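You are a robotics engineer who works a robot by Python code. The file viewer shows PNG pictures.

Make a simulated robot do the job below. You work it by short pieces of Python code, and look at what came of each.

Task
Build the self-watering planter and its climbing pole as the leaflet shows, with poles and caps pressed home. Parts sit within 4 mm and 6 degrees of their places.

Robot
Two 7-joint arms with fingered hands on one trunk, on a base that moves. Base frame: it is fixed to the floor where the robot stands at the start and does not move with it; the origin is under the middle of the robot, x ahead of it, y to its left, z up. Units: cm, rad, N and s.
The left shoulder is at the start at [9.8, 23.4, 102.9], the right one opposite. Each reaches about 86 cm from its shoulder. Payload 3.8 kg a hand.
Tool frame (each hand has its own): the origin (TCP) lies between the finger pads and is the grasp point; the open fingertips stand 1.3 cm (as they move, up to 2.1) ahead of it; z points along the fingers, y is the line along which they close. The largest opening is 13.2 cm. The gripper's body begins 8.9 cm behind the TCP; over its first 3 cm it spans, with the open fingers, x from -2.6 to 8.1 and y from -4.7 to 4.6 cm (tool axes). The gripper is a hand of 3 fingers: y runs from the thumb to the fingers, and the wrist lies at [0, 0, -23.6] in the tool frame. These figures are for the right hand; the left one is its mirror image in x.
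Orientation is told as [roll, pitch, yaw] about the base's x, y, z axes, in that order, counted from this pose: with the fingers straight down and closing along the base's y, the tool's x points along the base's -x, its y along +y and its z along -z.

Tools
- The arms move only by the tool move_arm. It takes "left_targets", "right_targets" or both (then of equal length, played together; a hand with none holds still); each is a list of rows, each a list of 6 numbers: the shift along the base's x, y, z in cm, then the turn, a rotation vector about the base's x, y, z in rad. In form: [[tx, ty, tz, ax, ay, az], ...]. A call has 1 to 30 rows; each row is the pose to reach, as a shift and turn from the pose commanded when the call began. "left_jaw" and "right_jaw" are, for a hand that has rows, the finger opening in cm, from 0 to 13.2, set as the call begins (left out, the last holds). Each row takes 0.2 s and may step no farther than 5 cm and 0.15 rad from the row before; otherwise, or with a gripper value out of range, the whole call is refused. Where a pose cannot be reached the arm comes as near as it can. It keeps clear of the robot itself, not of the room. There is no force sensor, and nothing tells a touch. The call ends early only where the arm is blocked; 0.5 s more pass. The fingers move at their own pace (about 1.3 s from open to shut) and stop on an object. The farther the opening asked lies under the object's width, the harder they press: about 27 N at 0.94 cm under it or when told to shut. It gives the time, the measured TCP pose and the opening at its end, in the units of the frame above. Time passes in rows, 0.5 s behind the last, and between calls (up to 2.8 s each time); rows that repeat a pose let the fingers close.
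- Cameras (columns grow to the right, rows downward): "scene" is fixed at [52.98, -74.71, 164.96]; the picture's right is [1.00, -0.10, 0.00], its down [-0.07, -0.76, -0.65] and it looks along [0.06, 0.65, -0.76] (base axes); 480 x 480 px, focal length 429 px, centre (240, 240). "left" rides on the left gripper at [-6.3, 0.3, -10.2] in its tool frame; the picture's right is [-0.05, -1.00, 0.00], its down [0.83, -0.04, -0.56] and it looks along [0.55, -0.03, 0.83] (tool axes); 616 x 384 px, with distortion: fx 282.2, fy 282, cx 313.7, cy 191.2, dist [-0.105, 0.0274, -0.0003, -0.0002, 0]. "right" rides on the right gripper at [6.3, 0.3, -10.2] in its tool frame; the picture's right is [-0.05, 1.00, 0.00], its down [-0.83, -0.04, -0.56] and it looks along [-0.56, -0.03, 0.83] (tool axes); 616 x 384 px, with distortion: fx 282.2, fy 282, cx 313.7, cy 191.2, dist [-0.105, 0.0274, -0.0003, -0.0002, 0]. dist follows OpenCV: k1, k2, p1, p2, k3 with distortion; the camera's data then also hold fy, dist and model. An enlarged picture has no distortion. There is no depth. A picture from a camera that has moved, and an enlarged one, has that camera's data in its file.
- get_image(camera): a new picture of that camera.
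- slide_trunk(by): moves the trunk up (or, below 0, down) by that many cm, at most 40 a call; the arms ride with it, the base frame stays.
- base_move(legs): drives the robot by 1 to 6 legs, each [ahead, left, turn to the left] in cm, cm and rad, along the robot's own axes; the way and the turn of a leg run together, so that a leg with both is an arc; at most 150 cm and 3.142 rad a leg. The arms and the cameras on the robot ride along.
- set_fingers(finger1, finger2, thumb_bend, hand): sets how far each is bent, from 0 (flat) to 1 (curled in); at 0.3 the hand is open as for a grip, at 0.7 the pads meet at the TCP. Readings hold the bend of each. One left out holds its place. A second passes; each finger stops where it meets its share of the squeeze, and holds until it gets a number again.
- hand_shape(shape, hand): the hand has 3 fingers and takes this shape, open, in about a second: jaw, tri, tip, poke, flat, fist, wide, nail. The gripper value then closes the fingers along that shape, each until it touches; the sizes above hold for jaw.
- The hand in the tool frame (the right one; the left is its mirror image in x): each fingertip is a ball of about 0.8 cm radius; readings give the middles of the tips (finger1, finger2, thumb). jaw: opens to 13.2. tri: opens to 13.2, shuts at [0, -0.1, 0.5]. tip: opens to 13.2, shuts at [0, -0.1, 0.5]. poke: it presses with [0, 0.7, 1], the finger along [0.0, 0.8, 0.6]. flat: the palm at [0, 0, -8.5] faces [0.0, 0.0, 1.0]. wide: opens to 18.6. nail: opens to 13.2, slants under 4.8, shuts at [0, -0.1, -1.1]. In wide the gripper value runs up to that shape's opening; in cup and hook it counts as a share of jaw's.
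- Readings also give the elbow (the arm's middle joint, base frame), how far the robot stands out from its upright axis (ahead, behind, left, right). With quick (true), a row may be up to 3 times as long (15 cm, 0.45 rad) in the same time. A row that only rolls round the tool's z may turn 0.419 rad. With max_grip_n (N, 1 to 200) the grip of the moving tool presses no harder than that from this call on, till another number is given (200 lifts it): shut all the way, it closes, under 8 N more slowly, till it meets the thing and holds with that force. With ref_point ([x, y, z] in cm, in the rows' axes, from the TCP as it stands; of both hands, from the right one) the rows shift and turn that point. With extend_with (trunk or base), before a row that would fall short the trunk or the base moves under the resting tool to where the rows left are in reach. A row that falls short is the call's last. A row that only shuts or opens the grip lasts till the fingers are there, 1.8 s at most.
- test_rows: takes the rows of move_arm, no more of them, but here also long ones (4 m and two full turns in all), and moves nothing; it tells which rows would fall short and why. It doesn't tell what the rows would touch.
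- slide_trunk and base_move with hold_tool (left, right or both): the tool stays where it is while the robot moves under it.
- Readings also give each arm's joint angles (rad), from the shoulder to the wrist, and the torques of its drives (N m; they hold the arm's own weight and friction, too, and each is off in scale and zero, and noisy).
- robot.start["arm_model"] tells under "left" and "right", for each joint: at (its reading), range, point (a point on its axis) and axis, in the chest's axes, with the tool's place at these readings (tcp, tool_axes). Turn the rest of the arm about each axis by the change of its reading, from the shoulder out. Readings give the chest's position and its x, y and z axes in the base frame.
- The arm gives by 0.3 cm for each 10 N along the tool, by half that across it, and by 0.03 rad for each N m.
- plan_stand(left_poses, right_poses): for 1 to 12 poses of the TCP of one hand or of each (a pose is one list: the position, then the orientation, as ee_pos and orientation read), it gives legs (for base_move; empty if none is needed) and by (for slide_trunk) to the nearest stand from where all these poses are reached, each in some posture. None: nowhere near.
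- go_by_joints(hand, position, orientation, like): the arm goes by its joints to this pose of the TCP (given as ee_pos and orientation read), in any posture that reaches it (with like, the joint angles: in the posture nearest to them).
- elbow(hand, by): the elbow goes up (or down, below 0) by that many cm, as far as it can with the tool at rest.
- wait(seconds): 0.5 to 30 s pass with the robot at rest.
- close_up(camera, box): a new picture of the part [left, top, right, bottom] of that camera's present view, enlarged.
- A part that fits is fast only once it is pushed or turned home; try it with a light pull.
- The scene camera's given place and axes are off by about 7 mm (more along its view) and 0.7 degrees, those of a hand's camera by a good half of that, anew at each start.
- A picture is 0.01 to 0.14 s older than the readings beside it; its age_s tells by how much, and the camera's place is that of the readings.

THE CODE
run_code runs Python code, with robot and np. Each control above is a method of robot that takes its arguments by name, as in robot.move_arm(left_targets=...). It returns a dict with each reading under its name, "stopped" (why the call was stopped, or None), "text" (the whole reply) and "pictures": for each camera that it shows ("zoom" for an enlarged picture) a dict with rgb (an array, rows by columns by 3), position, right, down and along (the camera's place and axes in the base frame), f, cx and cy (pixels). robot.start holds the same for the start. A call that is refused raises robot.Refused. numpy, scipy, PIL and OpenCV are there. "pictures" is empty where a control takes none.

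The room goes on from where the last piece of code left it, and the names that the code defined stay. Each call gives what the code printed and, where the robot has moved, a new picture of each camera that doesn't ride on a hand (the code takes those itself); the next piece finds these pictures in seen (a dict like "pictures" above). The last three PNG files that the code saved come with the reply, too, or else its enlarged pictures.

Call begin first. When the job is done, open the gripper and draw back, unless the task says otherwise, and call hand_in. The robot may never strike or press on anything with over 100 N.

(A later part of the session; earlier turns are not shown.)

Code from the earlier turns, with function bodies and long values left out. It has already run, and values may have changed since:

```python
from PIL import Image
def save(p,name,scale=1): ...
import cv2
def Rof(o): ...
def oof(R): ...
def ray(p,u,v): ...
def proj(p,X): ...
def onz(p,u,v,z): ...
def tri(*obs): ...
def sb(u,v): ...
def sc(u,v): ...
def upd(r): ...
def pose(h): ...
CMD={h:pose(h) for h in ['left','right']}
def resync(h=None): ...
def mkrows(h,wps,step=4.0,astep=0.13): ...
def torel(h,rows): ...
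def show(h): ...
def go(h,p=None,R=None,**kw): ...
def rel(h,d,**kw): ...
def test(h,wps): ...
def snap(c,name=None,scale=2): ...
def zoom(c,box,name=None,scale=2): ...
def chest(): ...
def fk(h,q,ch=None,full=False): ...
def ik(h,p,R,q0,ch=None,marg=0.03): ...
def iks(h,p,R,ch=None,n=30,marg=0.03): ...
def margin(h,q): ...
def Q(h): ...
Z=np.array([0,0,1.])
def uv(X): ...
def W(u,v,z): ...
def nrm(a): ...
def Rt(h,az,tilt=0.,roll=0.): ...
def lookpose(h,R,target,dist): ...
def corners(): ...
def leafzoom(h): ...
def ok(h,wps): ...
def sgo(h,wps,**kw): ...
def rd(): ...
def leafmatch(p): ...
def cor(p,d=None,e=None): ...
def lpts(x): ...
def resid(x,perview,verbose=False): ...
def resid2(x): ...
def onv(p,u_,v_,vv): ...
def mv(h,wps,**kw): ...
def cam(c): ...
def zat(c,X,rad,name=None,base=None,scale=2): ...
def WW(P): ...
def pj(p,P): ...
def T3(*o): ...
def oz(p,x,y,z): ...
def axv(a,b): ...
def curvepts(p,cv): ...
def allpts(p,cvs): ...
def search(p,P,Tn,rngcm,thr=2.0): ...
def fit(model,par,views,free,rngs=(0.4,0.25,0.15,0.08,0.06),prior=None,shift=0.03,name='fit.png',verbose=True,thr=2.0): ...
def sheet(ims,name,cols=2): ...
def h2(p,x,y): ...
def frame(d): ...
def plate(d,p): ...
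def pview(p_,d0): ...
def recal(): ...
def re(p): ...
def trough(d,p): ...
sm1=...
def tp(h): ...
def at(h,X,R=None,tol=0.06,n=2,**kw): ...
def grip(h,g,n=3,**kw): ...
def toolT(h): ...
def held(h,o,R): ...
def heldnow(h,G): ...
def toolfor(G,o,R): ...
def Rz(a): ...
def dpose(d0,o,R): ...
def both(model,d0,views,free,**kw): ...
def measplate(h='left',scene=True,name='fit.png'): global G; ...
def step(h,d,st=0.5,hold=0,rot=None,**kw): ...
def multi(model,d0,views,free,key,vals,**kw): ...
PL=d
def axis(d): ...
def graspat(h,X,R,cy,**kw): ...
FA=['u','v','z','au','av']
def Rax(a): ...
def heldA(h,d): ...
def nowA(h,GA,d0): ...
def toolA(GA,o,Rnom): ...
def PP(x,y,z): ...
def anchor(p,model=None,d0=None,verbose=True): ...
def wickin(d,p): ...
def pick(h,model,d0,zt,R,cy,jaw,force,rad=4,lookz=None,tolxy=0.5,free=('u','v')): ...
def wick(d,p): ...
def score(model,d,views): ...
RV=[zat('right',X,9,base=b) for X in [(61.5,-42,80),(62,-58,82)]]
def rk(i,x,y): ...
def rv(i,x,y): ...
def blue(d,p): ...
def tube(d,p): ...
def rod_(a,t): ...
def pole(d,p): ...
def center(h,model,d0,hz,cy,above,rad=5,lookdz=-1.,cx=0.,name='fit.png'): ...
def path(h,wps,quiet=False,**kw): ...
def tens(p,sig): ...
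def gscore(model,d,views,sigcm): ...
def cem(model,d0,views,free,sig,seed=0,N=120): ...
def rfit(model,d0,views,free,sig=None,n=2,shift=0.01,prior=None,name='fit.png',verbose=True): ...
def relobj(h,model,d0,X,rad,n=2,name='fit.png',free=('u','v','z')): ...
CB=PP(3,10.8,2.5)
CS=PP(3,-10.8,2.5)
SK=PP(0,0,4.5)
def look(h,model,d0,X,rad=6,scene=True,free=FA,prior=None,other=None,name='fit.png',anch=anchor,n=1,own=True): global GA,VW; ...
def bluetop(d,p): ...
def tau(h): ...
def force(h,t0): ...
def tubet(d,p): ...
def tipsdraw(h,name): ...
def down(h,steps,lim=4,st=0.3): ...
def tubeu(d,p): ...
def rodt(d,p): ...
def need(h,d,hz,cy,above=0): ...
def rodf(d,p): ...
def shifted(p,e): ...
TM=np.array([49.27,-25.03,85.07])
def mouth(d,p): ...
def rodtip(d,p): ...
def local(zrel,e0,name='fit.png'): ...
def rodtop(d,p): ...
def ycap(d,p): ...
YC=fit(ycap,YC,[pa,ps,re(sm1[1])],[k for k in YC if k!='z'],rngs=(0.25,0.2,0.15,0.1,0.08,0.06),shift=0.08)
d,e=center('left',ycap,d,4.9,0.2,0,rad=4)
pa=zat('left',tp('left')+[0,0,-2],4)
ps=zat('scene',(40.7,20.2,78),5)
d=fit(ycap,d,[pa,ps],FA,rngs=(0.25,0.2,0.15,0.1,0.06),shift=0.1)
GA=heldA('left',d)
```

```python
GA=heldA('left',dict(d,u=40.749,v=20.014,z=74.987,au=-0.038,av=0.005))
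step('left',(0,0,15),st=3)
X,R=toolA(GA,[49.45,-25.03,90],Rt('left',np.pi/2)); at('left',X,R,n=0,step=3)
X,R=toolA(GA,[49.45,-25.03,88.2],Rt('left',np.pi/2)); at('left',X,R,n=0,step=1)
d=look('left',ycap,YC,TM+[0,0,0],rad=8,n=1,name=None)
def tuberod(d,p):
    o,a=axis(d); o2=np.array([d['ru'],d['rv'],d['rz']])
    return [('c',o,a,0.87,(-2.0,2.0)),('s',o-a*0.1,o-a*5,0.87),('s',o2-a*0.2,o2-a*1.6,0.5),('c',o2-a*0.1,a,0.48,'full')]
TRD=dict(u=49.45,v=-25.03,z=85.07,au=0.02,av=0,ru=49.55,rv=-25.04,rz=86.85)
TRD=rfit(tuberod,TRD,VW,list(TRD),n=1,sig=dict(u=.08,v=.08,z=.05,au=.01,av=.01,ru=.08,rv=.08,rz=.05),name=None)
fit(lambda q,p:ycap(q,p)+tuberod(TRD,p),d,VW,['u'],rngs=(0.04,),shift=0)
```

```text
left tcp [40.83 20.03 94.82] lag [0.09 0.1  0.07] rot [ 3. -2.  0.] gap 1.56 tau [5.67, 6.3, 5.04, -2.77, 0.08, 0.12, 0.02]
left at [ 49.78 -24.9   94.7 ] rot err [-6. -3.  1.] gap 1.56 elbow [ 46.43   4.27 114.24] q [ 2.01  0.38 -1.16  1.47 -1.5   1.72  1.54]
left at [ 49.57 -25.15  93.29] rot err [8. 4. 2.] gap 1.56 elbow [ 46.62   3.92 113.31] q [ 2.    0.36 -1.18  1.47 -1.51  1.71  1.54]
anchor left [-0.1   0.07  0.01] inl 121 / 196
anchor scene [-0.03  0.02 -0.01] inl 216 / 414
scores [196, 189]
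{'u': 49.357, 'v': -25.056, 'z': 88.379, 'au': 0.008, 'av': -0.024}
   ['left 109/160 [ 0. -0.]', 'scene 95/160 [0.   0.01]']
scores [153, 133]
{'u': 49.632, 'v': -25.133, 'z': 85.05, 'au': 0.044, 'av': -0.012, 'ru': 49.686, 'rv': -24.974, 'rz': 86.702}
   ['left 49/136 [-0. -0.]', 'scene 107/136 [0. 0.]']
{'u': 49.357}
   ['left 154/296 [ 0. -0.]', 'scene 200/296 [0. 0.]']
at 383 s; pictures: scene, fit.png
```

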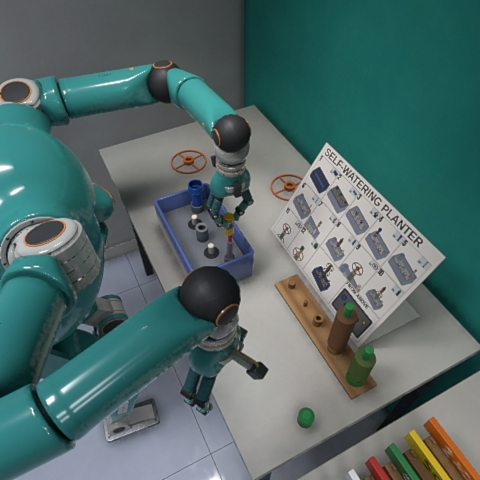

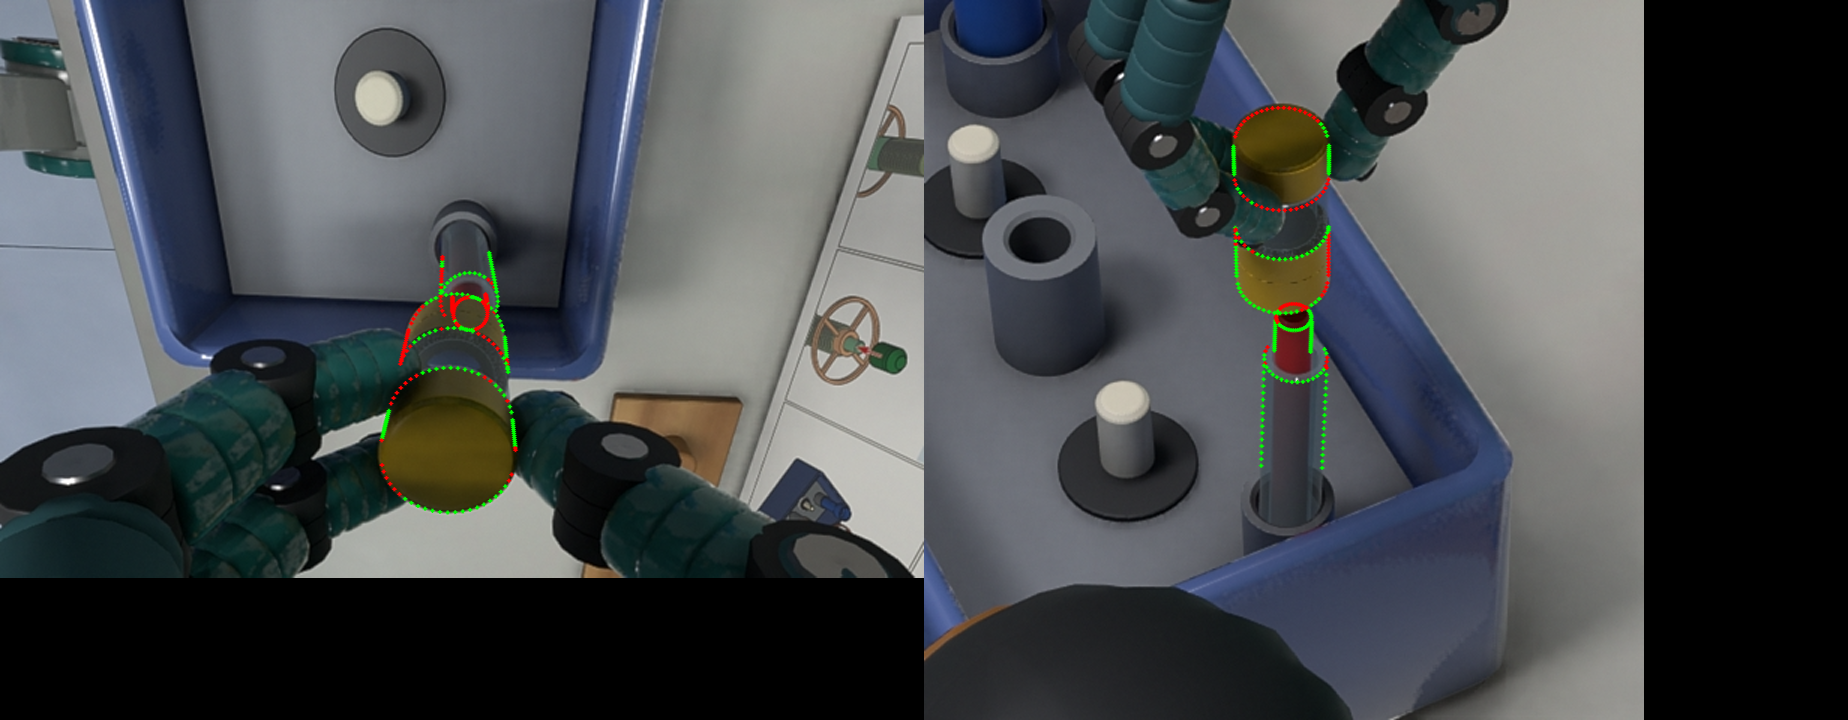

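```python
def ycaplo(d,p): return ycap(d,p)
e=np.array([49.66,-25.06,87.1])-axis(d)[0]; step('left',e,st=0.4)
t0_=tau('left'); down('left',[0.6,0.5,0.4],lim=3,st=0.2)
d=look('left',ycap,YC,TM+[0,0,0],rad=7,n=1,name=None)
def tubeonly(d,p):
    o,a=axis(d); return [('c',o,a,0.87,(-1.4,1.4)),('s',o-a*0.1,o-a*5,0.87)]
TT=fit(tubeonly,TRD,VW,['u','v'],rngs=(0.12,0.08,0.05),shift=0.01,name=None)
fit(lambda q,p:ycap(q,p)+tubeonly(TT,p),d,VW,['u'],rngs=(0.04,),shift=0); print(axis(d)[0]-axis(TT)[0])
sheet([zat('left',TM,2.5),zat('scene',TM,3)],'a.png')
```

```text
left tcp [ 49.86 -24.8   92.06] lag [-0.14  0.13  0.22] rot [7. 3. 3.] gap 1.56 tau [17.29, 2.97, 6.78, -0.62, 0.18, 0.11, 0.05]
down 0.60 tcp [ 49.63 -25.01  91.45] F [-0.1 -0.1  0.4] gap 1.56
down 1.10 tcp [ 49.73 -24.86  91.07] F [-0.5 -0.2  0.2] gap 1.56
down 1.50 tcp [ 49.9  -24.83  90.66] F [0.1 0.1 0.5] gap 1.56
anchor left [ 0.    0.01 -0.  ] inl 145 / 200
anchor scene [-0.03  0.02 -0.01] inl 226 / 408
scores [211, 205]
{'u': 49.614, 'v': -24.892, 'z': 85.695, 'au': 0.007, 'av': -0.01}
   ['left 121/160 [-0.   -0.01]', 'scene 112/160 [0.01 0.  ]']
{'u': 49.629, 'v': -25.131}
   ['left 28/56 [ 0. -0.]', 'scene 51/56 [0. 0.]']
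{'u': 49.611}
   ['left 141/216 [-0. -0.]', 'scene 161/216 [0. 0.]']
[-0.02  0.24  0.64]
at 390 s; pictures: scene, fit.png, a.png
```

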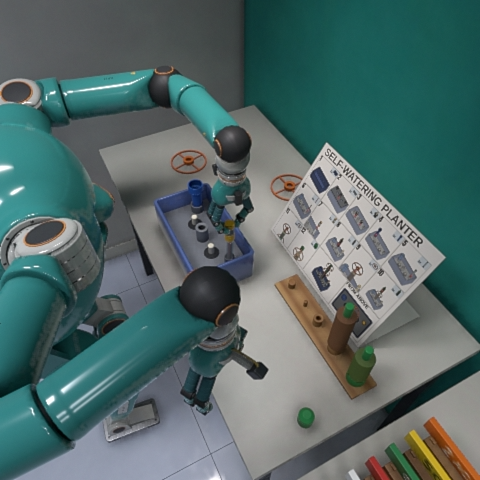

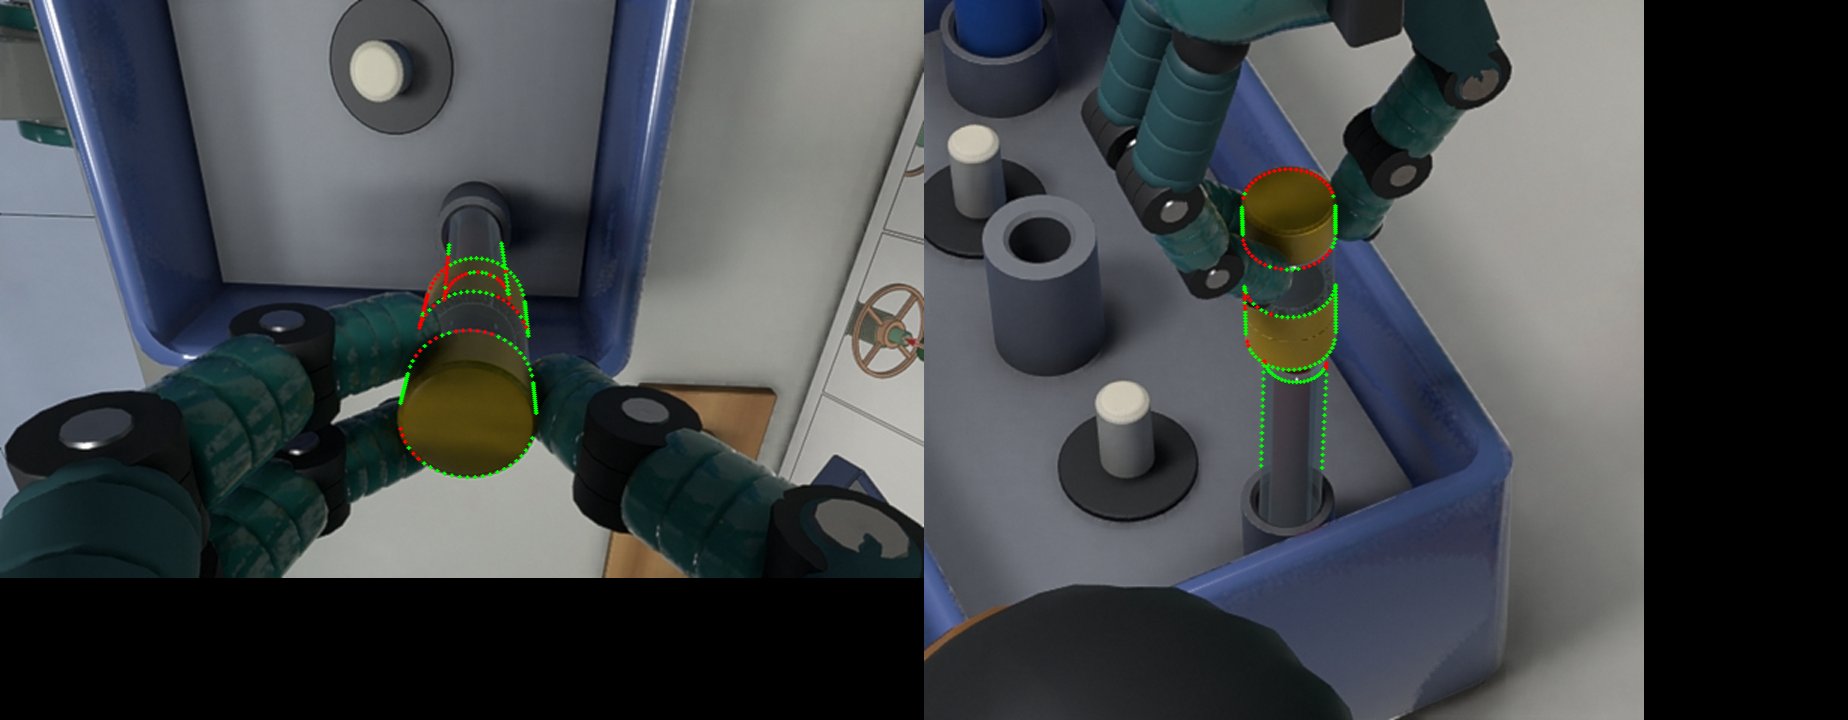

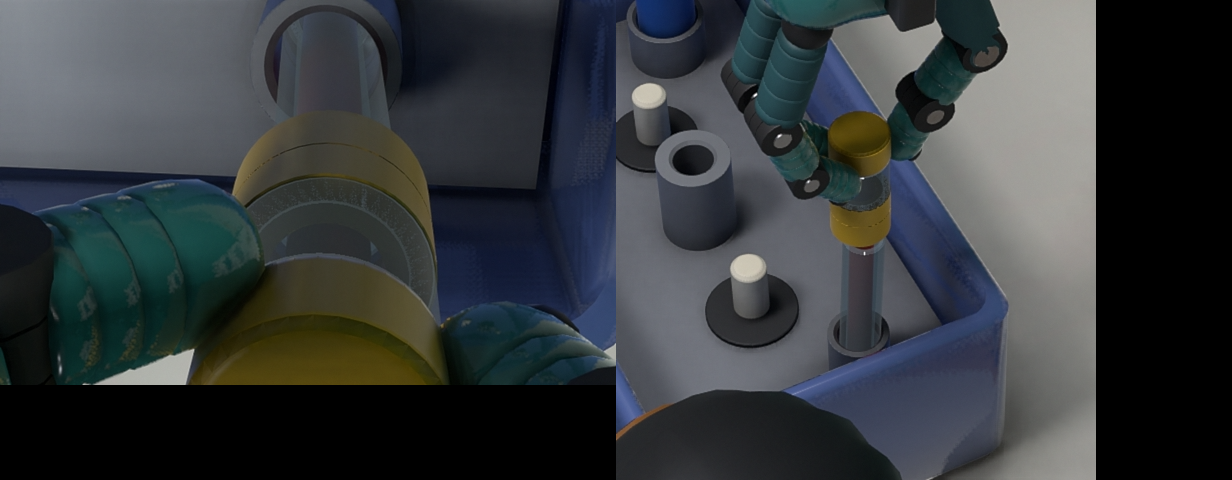

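```python
step('left',(0.02,-0.2,-0.1))
tot,t0_=down('left',[0.3,0.2,0.2,0.2,0.2,0.2,0.2,0.2],lim=5,st=0.2)
d=look('left',ycap,YC,TM+[0,0,0],rad=7,n=1); print(axis(d)[0])
```

```text
left tcp [ 49.85 -25.08  90.5 ] lag [-0.17  0.06  0.26] rot [7. 4. 1.] gap 1.56 tau [17.16, 3.06, 6.31, -0.53, 0.09, 0.12, 0.06]
down 0.30 tcp [ 49.71 -25.07  90.1 ] F [ 0.1  0.1 -0.7] gap 1.56
down 0.50 tcp [ 49.91 -25.02  89.84] F [0.2 0.1 0.3] gap 1.55
down 0.70 tcp [ 49.85 -25.03  89.87] F [ 0.2  0.2 -0.3] gap 1.55
down 0.90 tcp [ 49.85 -25.08  89.48] F [ 0.1  0.4 -0.2] gap 1.55
down 1.10 tcp [ 49.77 -25.13  89.3 ] F [ 0.1  0.  -0. ] gap 1.55
down 1.30 tcp [ 49.87 -25.15  89.09] F [ 0.1  0.2 -0.3] gap 1.55
down 1.50 tcp [ 49.95 -25.19  88.91] F [-0.   0.1 -0.4] gap 1.55
down 1.70 tcp [ 49.97 -25.17  88.8 ] F [0.2 0.2 2. ] gap 1.56
anchor left [ 0.04  0.06 -0.03] inl 141 / 188
anchor scene [-0.02  0.02 -0.01] inl 254 / 415
scores [206, 206]
{'u': 49.649, 'v': -25.175, 'z': 83.887, 'au': 0.038, 'av': -0.013}
   ['left 107/160 [-0. -0.]', 'scene 111/160 [0. 0.]']
[ 49.65 -25.17  83.89]
at 401 s; pictures: scene, fit.png
```

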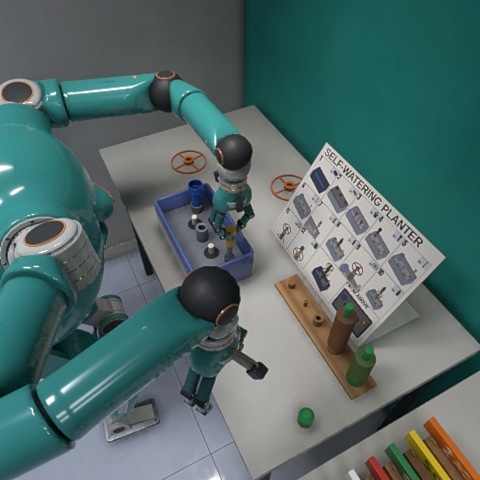

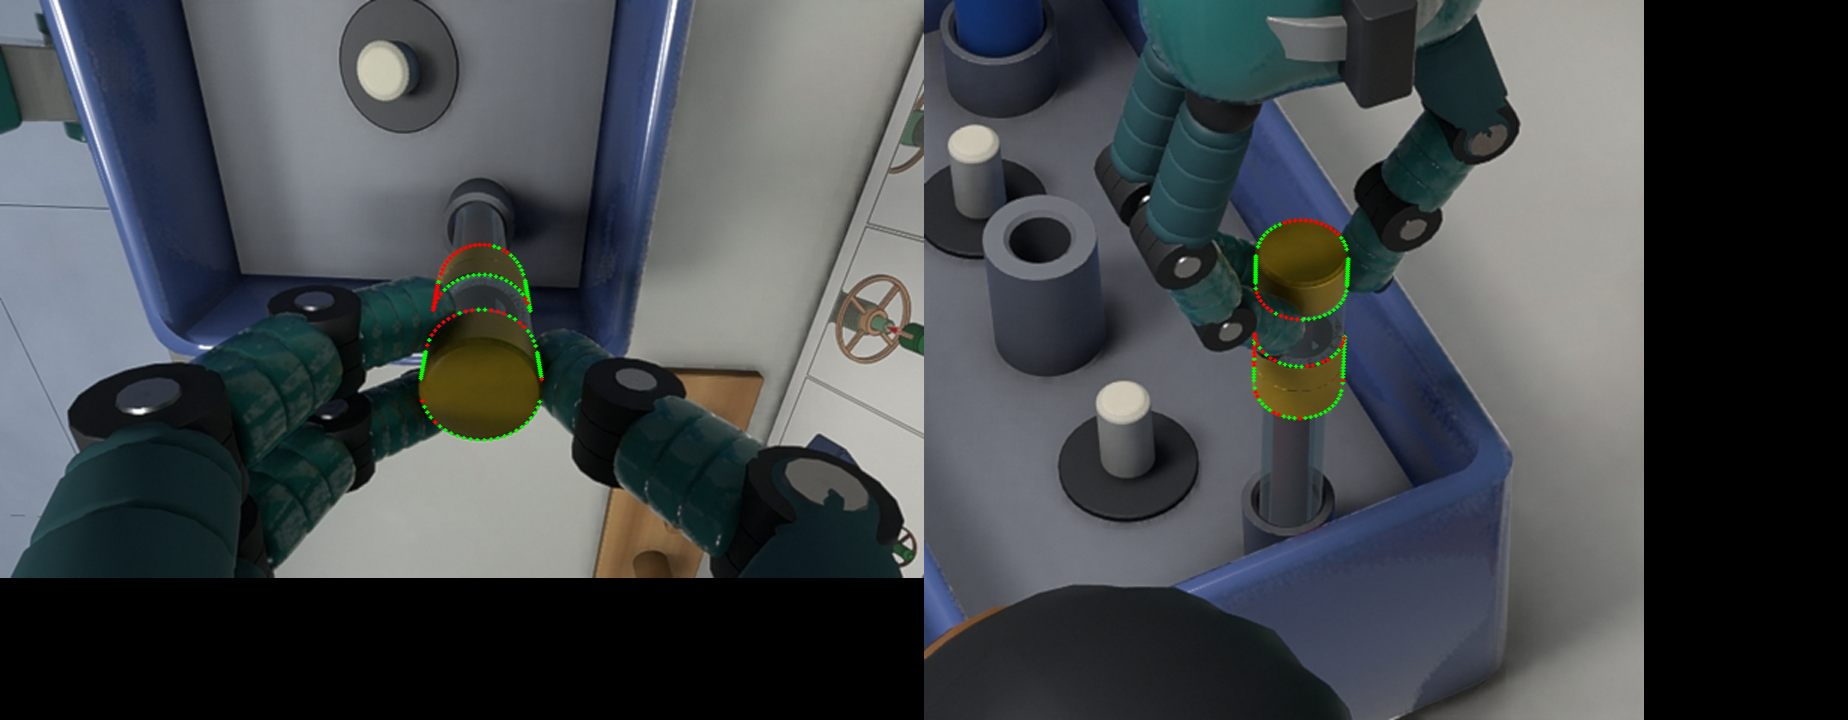

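```python
step('left',(-0.5,0.15,0),st=0.15); print(force('left',t0_))
d=look('left',ycap,YC,TM+[0,0,0],rad=7,n=1,name=None)
def press(h,t0,n,s,lim,meas=None):
    for i in range(n):
        r=go(h,CMD[h][0]-s*Z,step=0.2,quiet=True); F=force(h,t0); print('press %.2f'%((i+1)*s),'tcp',tp(h),'F',F,'gap',r[h+'_finger_gap'],'' if meas is None else meas())
        if F[2]>lim or r['stopped']: break
def scenez():
    global d
    p_=zat('scene',axis(d)[0]+[0,0,2],5); q=fit(ycap,d,[p_],['u','z'],rngs=(0.3,0.2,0.1,0.06),shift=0,name=None,verbose=False); d=q; return axis(q)[0]
print(scenez())
press('left',t0_,7,0.2,22,scenez)
d=look('left',ycap,YC,TM+[0,0,0],rad=7,n=2); print(axis(d)[0])
```

```text
left tcp [ 49.5  -25.    88.93] lag [-0.02 -0.01  0.39] rot [6. 2. 2.] gap 1.56 tau [17.06, 2.63, 6.23, -0.28, 0.12, 0.11, 0.03]
[0.3 0.1 0.3]
anchor left [-0.01  0.15 -0.02] inl 90 / 193
anchor scene [-0.08  0.04 -0.01] inl 208 / 408
scores [205, 205]
{'u': 49.313, 'v': -24.904, 'z': 83.93, 'au': 0.032, 'av': -0.031}
   ['left 136/160 [ 0. -0.]', 'scene 86/160 [-0.  0.]']
[ 49.22 -24.9   83.83]
press 0.20 tcp [ 49.34 -24.98  88.79] F [ 0.4 -0.   3.2] gap 1.57 [ 49.05 -24.9   83.96]
press 0.40 tcp [ 49.33 -25.01  88.77] F [0.5 0.2 5.7] gap 1.6 [ 49.03 -24.9   83.92]
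press 0.60 tcp [ 49.49 -25.06  88.67] F [0.2 0.4 9.9] gap 1.65 [ 49.02 -24.9   83.86]
press 0.80 tcp [ 49.49 -25.11  88.65] F [ 0.3  0.6 11.8] gap 1.67 [ 49.04 -24.9   83.8 ]
press 1.00 tcp [ 49.35 -25.02  88.56] F [-0.   0.6 15.6] gap 1.65 [ 49.08 -24.9   83.8 ]
press 1.20 tcp [ 49.42 -25.08  88.46] F [ 0.4  0.4 16.6] gap 1.66 [ 48.95 -24.9   83.87]
press 1.40 tcp [ 49.34 -24.96  88.26] F [-0.3  0.4 18.3] gap 1.72 [ 48.98 -24.9   83.87]
anchor left [-0.13 -0.01  0.03] inl 93 / 175
anchor scene [-0.1   0.05 -0.  ] inl 184 / 411
scores [179, 178, 137]
{'u': 49.277, 'v': -24.906, 'z': 83.799, 'au': -0.004, 'av': -0.028}
   ['left 111/160 [-0.01 -0.01]', 'scene 87/160 [0.01 0.  ]']
[ 49.28 -24.91  83.8 ]
at 410 s; pictures: scene, fit.png
```

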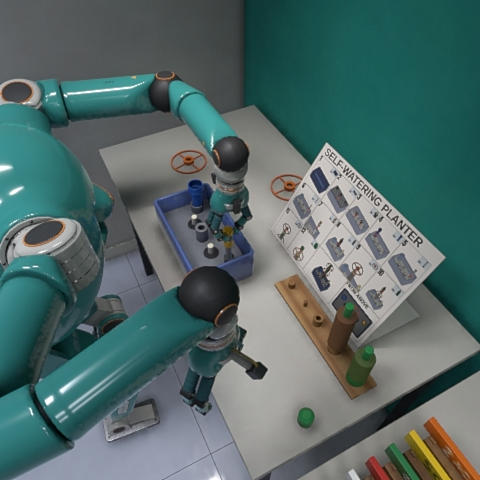

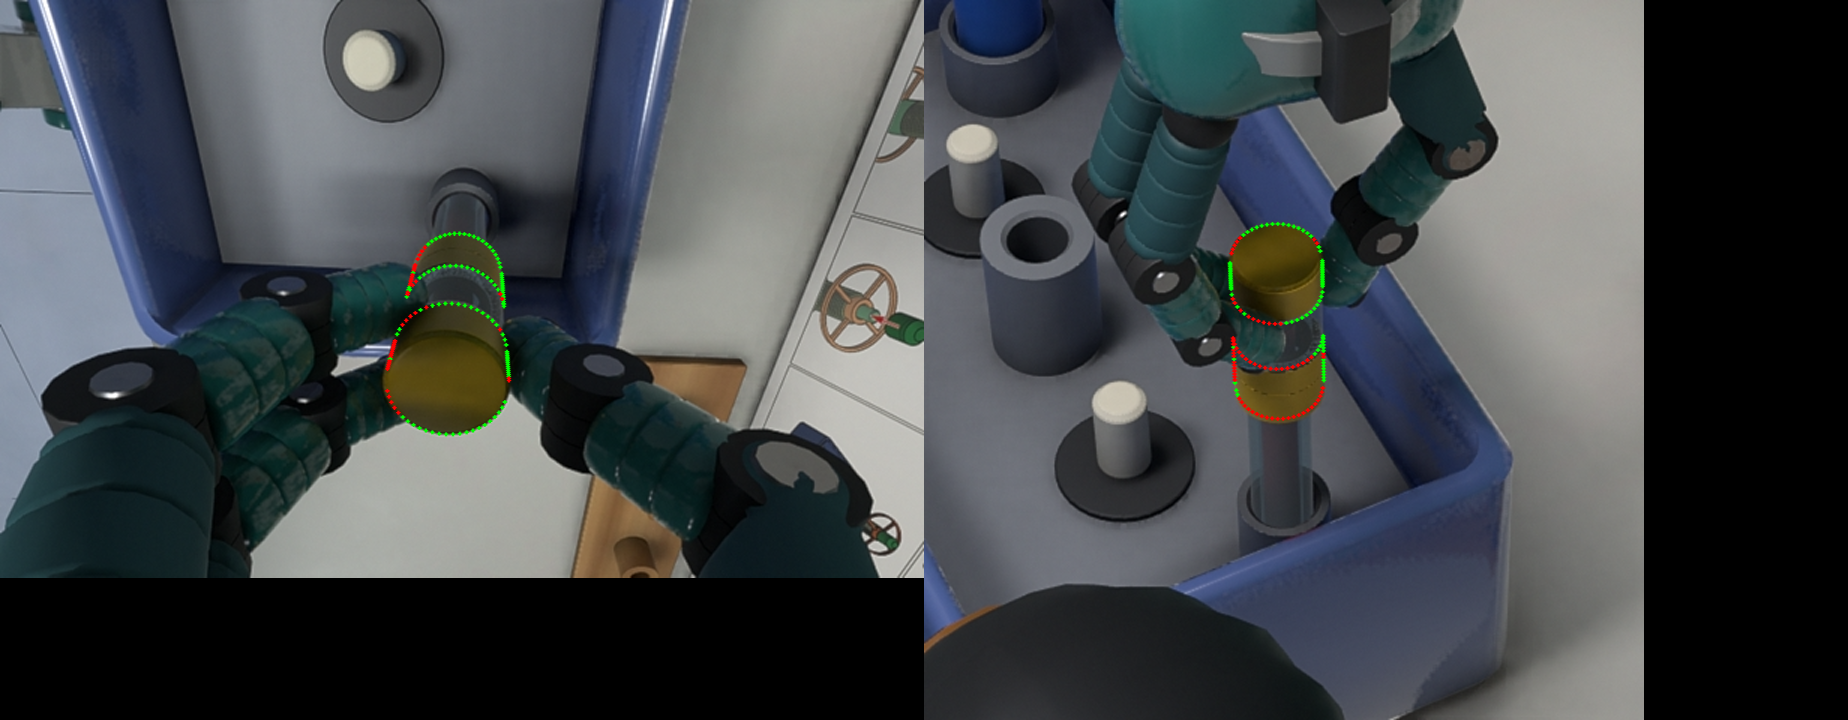

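```python
step('left',(0.1,-0.05,0.9),st=0.3); print(force('left',t0_))
z1=zat('scene',TM+[0,0,-1],3)
step('left',(0,0,0.6),st=0.2); print(force('left',t0_))
z2=zat('scene',TM+[0,0,-1],3)
step('left',(0,0,1.1),st=0.2); print(force('left',t0_))
z3=zat('scene',TM+[0,0,-1],3)
sheet([cv2.resize(z_['rgb'][90:400,140:340],None,fx=3,fy=3,interpolation=cv2.INTER_CUBIC) for z_ in (z1,z2,z3)],'a.png',3)
```

```text
left tcp [ 49.37 -24.93  88.48] lag [-0.25  0.1   0.44] rot [4. 2. 0.] gap 1.66 tau [15.69, 2.68, 5.68, -0.77, 0.05, 0.16, -0.02]
[-0.  -0.1  2.9]
left tcp [ 49.52 -25.05  89.14] lag [-0.1  -0.01  0.5 ] rot [5. 2. 2.] gap 1.63 tau [17.05, 2.58, 6.56, -0.28, 0.13, 0.1, 0.07]
[ 0.3  0.2 -0.1]
left tcp [ 49.44 -25.13  90.  ] lag [-0.18 -0.09  0.26] rot [6. 3. 4.] gap 1.63 tau [16.88, 2.76, 6.32, -0.32, 0.12, 0.11, 0.1]
[0.3 0.1 0.4]
at 416 s; pictures: scene, a.png
```

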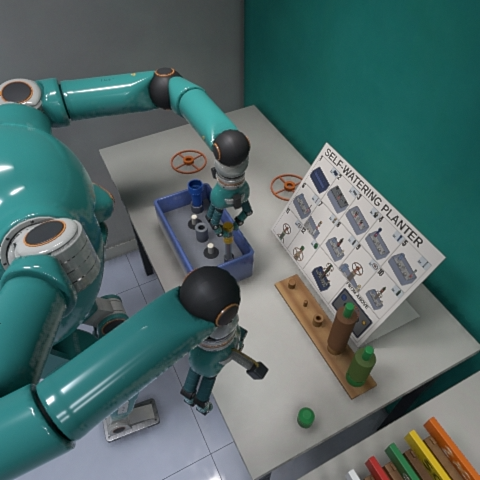

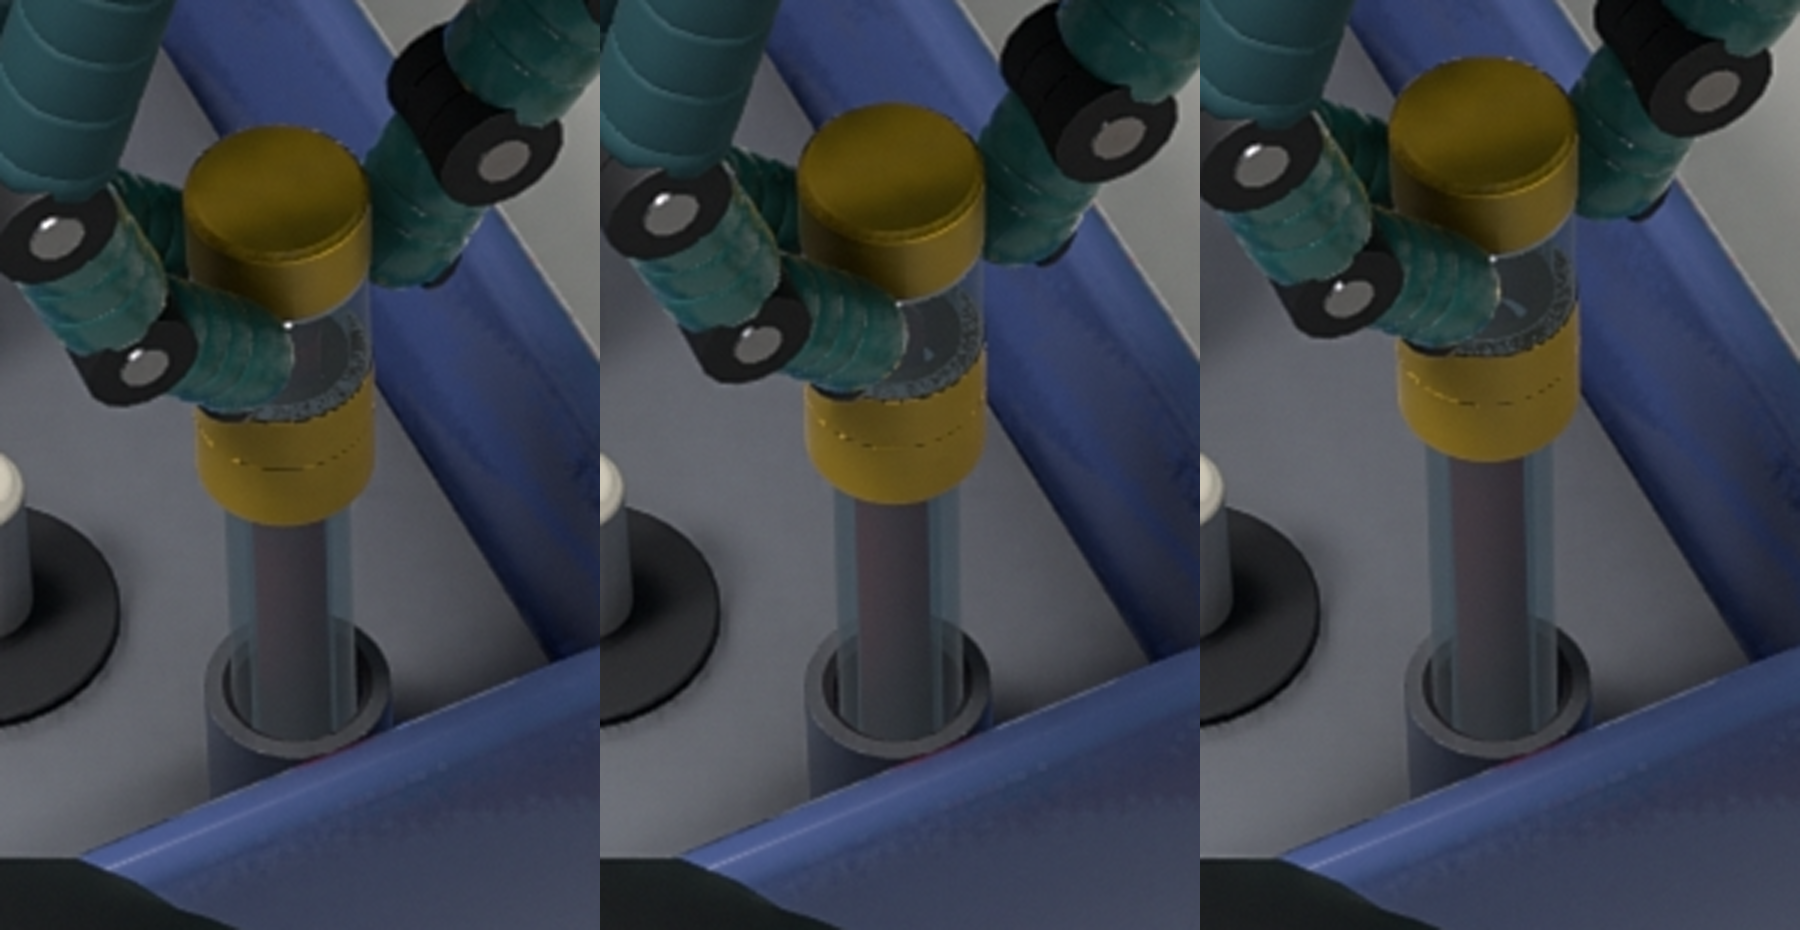

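```python
step('left',(0,0,1.0),st=0.2); print(force('left',t0_))
z3=zat('scene',TM+[0,0,-1],3)
Image.fromarray(cv2.resize(z3['rgb'][60:400,140:340],None,fx=3,fy=3,interpolation=cv2.INTER_CUBIC)).save('a.png')
```

```text
left tcp [ 49.41 -25.01  91.  ] lag [-0.21  0.03  0.26] rot [4. 2. 2.] gap 1.63 tau [17.35, 2.99, 6.09, -0.74, 0.13, 0.15, 0.1]
[ 0.1 -0.1  0. ]
at 418 s; pictures: scene, a.png
```

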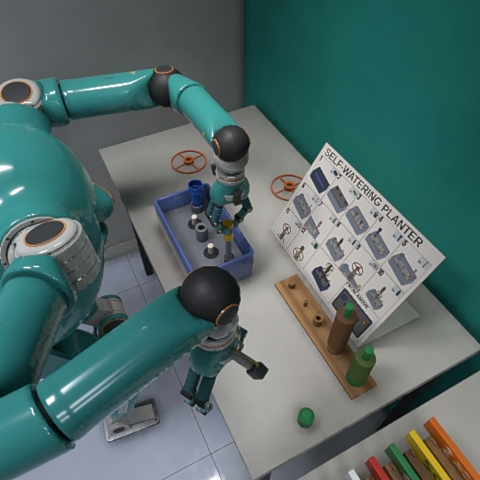

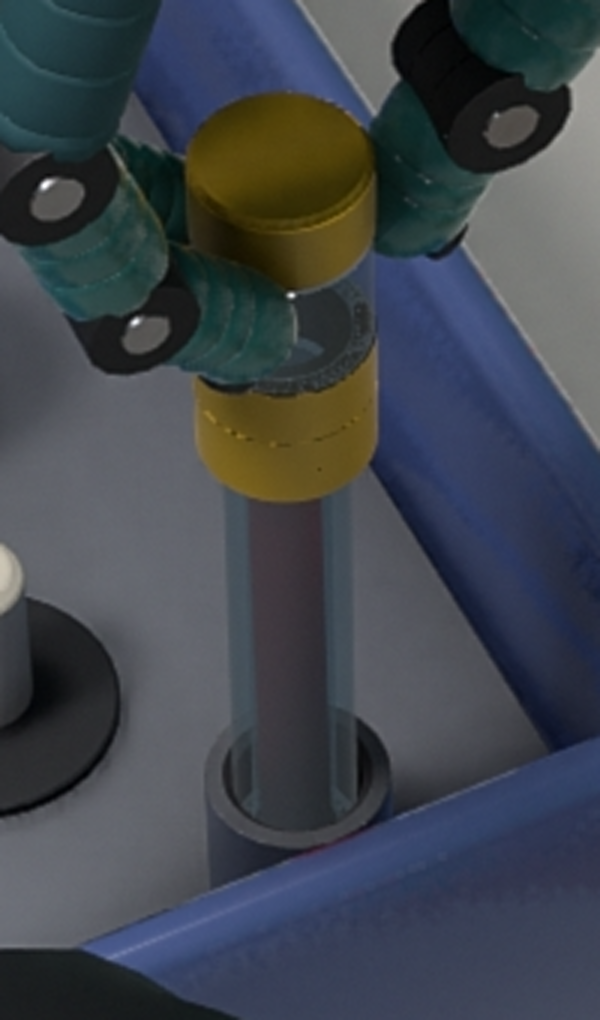

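```python
def replate():
    global PL,CB,CS,SK
    vs=[zat('scene',PP(0,y,1),5) for y in (-6,5)]
    old=dict(PL); PL=fit(plate,PL,vs,['u','v','yaw'],rngs=(0.25,0.15,0.1,0.06,0.05),shift=0,thr=1.0,name=None)
    CB=PP(3,10.8,2.5); CS=PP(3,-10.8,2.5); SK=PP(0,0,4.5); print(CB,CS,SK)
replate()
GA=heldA('left',dict(d,z=tp('left')[2]-4.5,u=tp('left')[0]-0.2,v=tp('left')[1]+0.05,au=0,av=-0.01))
d=look('left',ycap,YC,TM+[0,0,0],rad=7,n=2); o,a=axis(d); print('grip point off axis',(o+4.3*a-CS)[:2])
```

```text
{'u': 45.844, 'v': -14.318, 'yaw': 0.023}
   ['scene 272/664 [-0. -0.]', 'scene 342/664 [0. 0.]']
[48.6  -3.46 78.97] [ 49.09 -25.05  78.92] [ 45.84 -14.33  80.95]
anchor left [-0.01  0.09  0.01] inl 148 / 185
anchor scene [ 0.    0.01 -0.  ] inl 283 / 403
scores [214, 214, 214]
{'u': 49.16, 'v': -25.037, 'z': 86.374, 'au': 0.0, 'av': -0.015}
   ['left 123/160 [-0. -0.]', 'scene 112/160 [0. 0.]']
grip point off axis [ 0.07 -0.05]
at 418 s; pictures: fit.png
```

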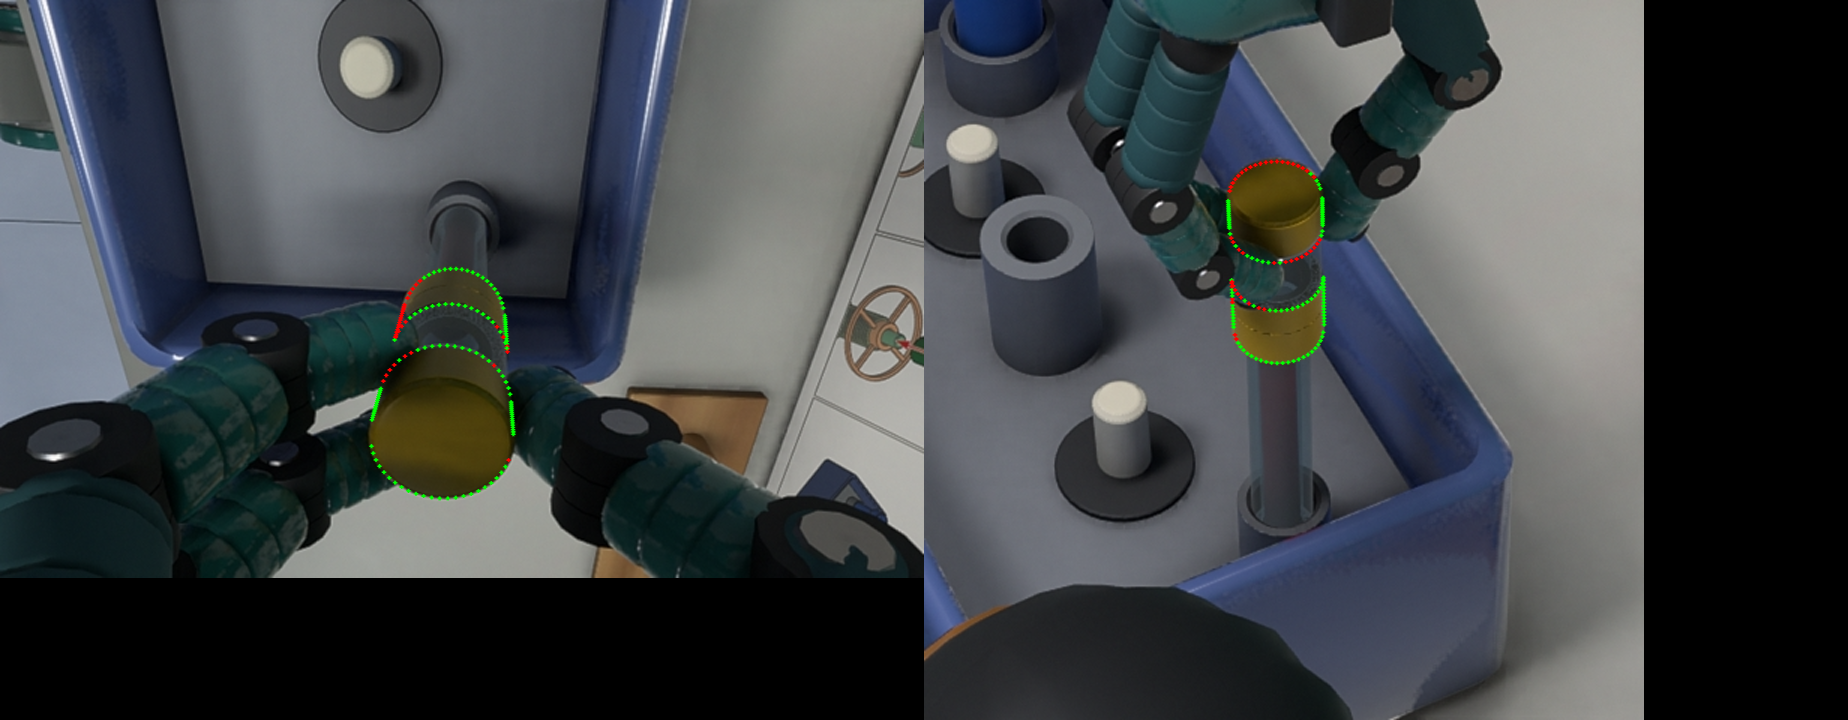

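```python
down('left',[1.2,0.9,0.3,0.2,0.2,0.2],lim=3,st=0.3)
grip('left',4.2,n=6)
step('left',(0,0,4),st=1,max_grip_n=200)
vs=[anchor(zat(c,TM,7)) for c in ('left','scene')]
YCF=rfit(ycap,dict(d,z=83.85),vs,FA,n=1); print(axis(YCF)[0]-CS)
```

```text
down 1.20 tcp [ 49.39 -25.16  89.6 ] F [ 0.3  0.  -0.7] gap 1.63
down 2.10 tcp [ 49.45 -25.09  88.82] F [ 0.3  0.1 -0.7] gap 1.61
down 2.40 tcp [ 49.4  -24.98  88.66] F [ 0.2  0.1 -0.5] gap 1.61
down 2.60 tcp [ 49.3  -24.88  88.47] F [0.2 0.1 2.3] gap 1.6
down 2.80 tcp [ 49.29 -24.89  88.45] F [-0.1  0.1  4.6] gap 1.6
gap 4.31 tips [[-1.14, 2.87, 0.41], [1.26, 2.86, 0.45], [0.01, -3.02, 0.43]] tcp [ 49.47 -25.08  88.26] 
left tcp [ 49.45 -25.    92.18] lag [-0.17  0.03  0.24] rot [6. 2. 2.] gap 4.31 tau [17.04, 2.53, 6.19, -0.73, 0.1, 0.11, 0.01]
anchor left [ 0.02 -0.    0.04] inl 148 / 194
anchor scene [0.   0.01 0.  ] inl 288 / 407
scores [214, 213]
{'u': 49.043, 'v': -24.994, 'z': 83.911, 'au': 0.003, 'av': -0.013}
   ['left 117/160 [-0.01 -0.01]', 'scene 125/160 [0.01 0.  ]']
[-0.05  0.06  4.99]
at 429 s; pictures: scene, fit.png
```

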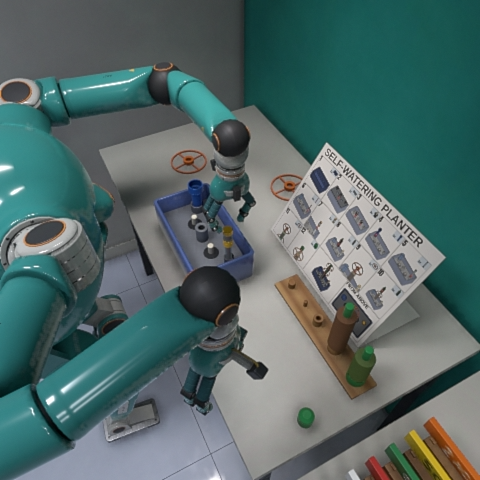

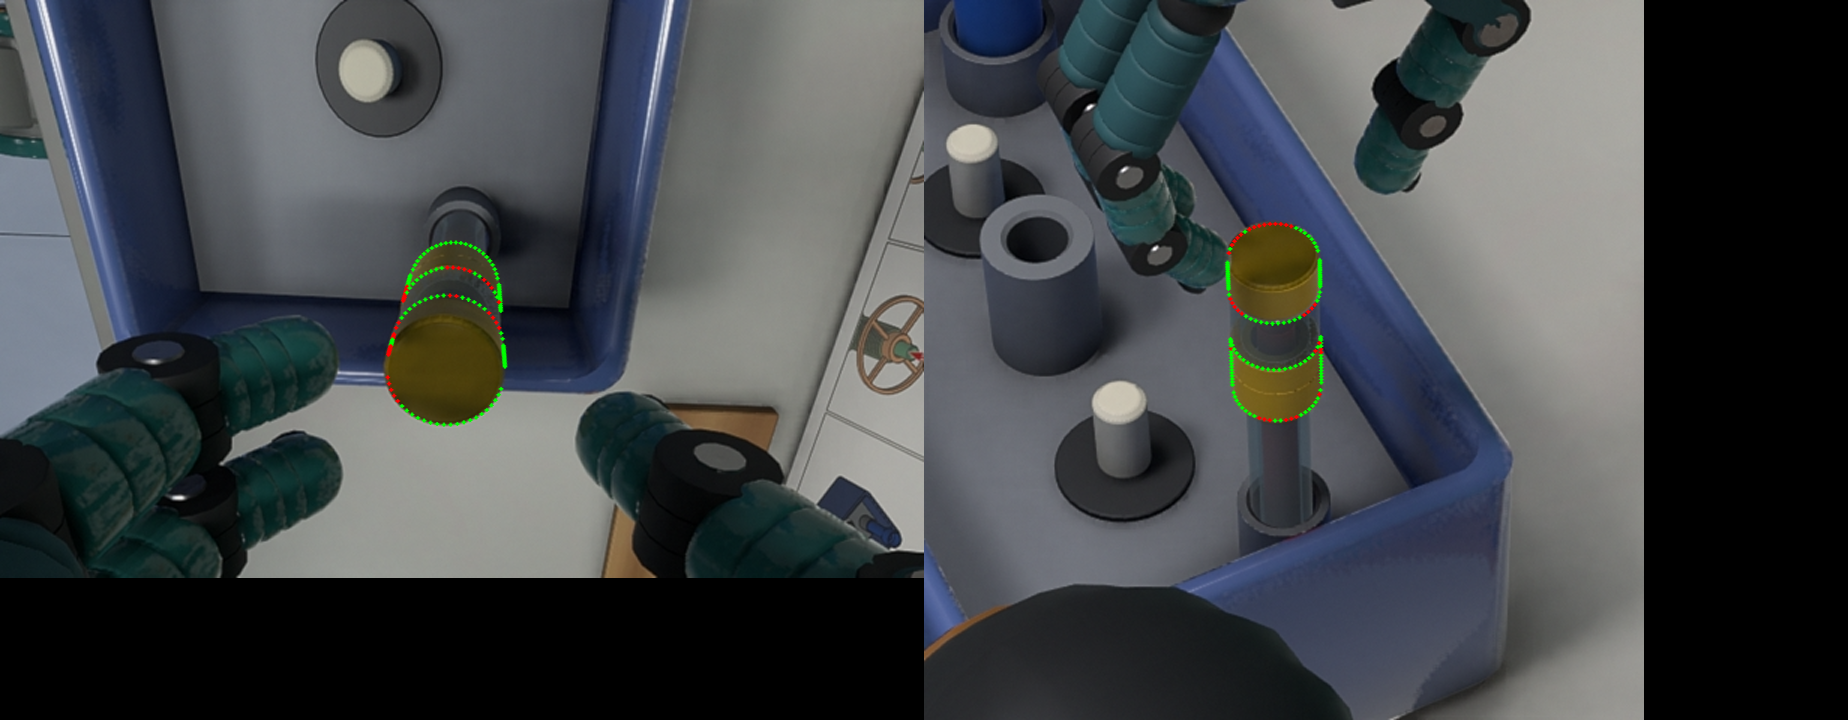

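```python
step('left',(0,0,6),st=2,jaw=13.2)
at('left',(52,10,99),Rt('left',0.8),n=0)
RK2=[zat('scene',X,10) for X in [(62.5,-56.3,83),(62.6,-64.5,80)]]
BP=dict(u=62.5,v=-56.3,z=75.8,r0=2.15,h1=12.2,r2=0.87,h2=15.7)
BP=fit(pole,BP,[RK2[0],RV[1]],list(BP),rngs=(0.35,0.25,0.15,0.1,0.08,0.06),shift=0.05,name='a.png')
GP=dict(u=62.6,v=-64.5,z=72.8,r0=2.15,h1=11,r2=0.87,h2=14.5)
GP=fit(pole,GP,[RK2[1],RV[1]],[k for k in GP if k!='z'],rngs=(0.35,0.25,0.15,0.1,0.08,0.06),shift=0.05,name='b.png')
mv('right',[(W(50,-58,100),Rt('right',-np.pi/2))],jaw=6.2)
at('right',(BP['u'],BP['v'],96),Rt('right',-np.pi/2),n=0)
```

```text
left tcp [ 49.59 -24.88  98.12] lag [-0.03  0.15  0.18] rot [7. 3. 3.] gap 13.17 tau [16.79, 3.19, 6.36, -1.22, 0.11, 0.08, 0.06]
left at [51.93  9.96 99.31] rot err [-1.  5. -3.] gap 13.17 elbow [ 34.93  33.67 116.67] q [ 1.77  1.38 -0.99  1.97 -1.33  1.76  0.27]
{'u': 62.562, 'v': -56.335, 'z': 75.493, 'r0': 2.189, 'h1': 12.607, 'r2': 0.891, 'h2': 16.011}
   ['scene 173/216 [-0.06 -0.05]', 'right 144/216 [-0.03  0.01]']
{'u': 62.719, 'v': -64.343, 'r0': 2.193, 'h1': 10.632, 'r2': 0.893, 'h2': 14.077}
   ['scene 182/216 [ 0.01 -0.02]', 'right 71/216 [-0.01 -0.1 ]']
right pos [ 67.04 -37.16  99.93] ori [0.0, -0.002, 1.922] err [ 0.18  0.18 -0.07] [0.002, 0.001, 0.001] gap 6.17 q [ 1.9   1.83 -1.33  1.82 -1.27  1.64  0.44] t 436.4
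right at [ 62.78 -56.59  96.2 ] rot err [2. 0. 1.] gap 6.15 elbow [ 33.58 -62.98 119.15] q [ 1.95  1.45 -1.47  1.33 -1.33  1.57  0.31]
at 438 s; pictures: scene, a.png, b.png
```

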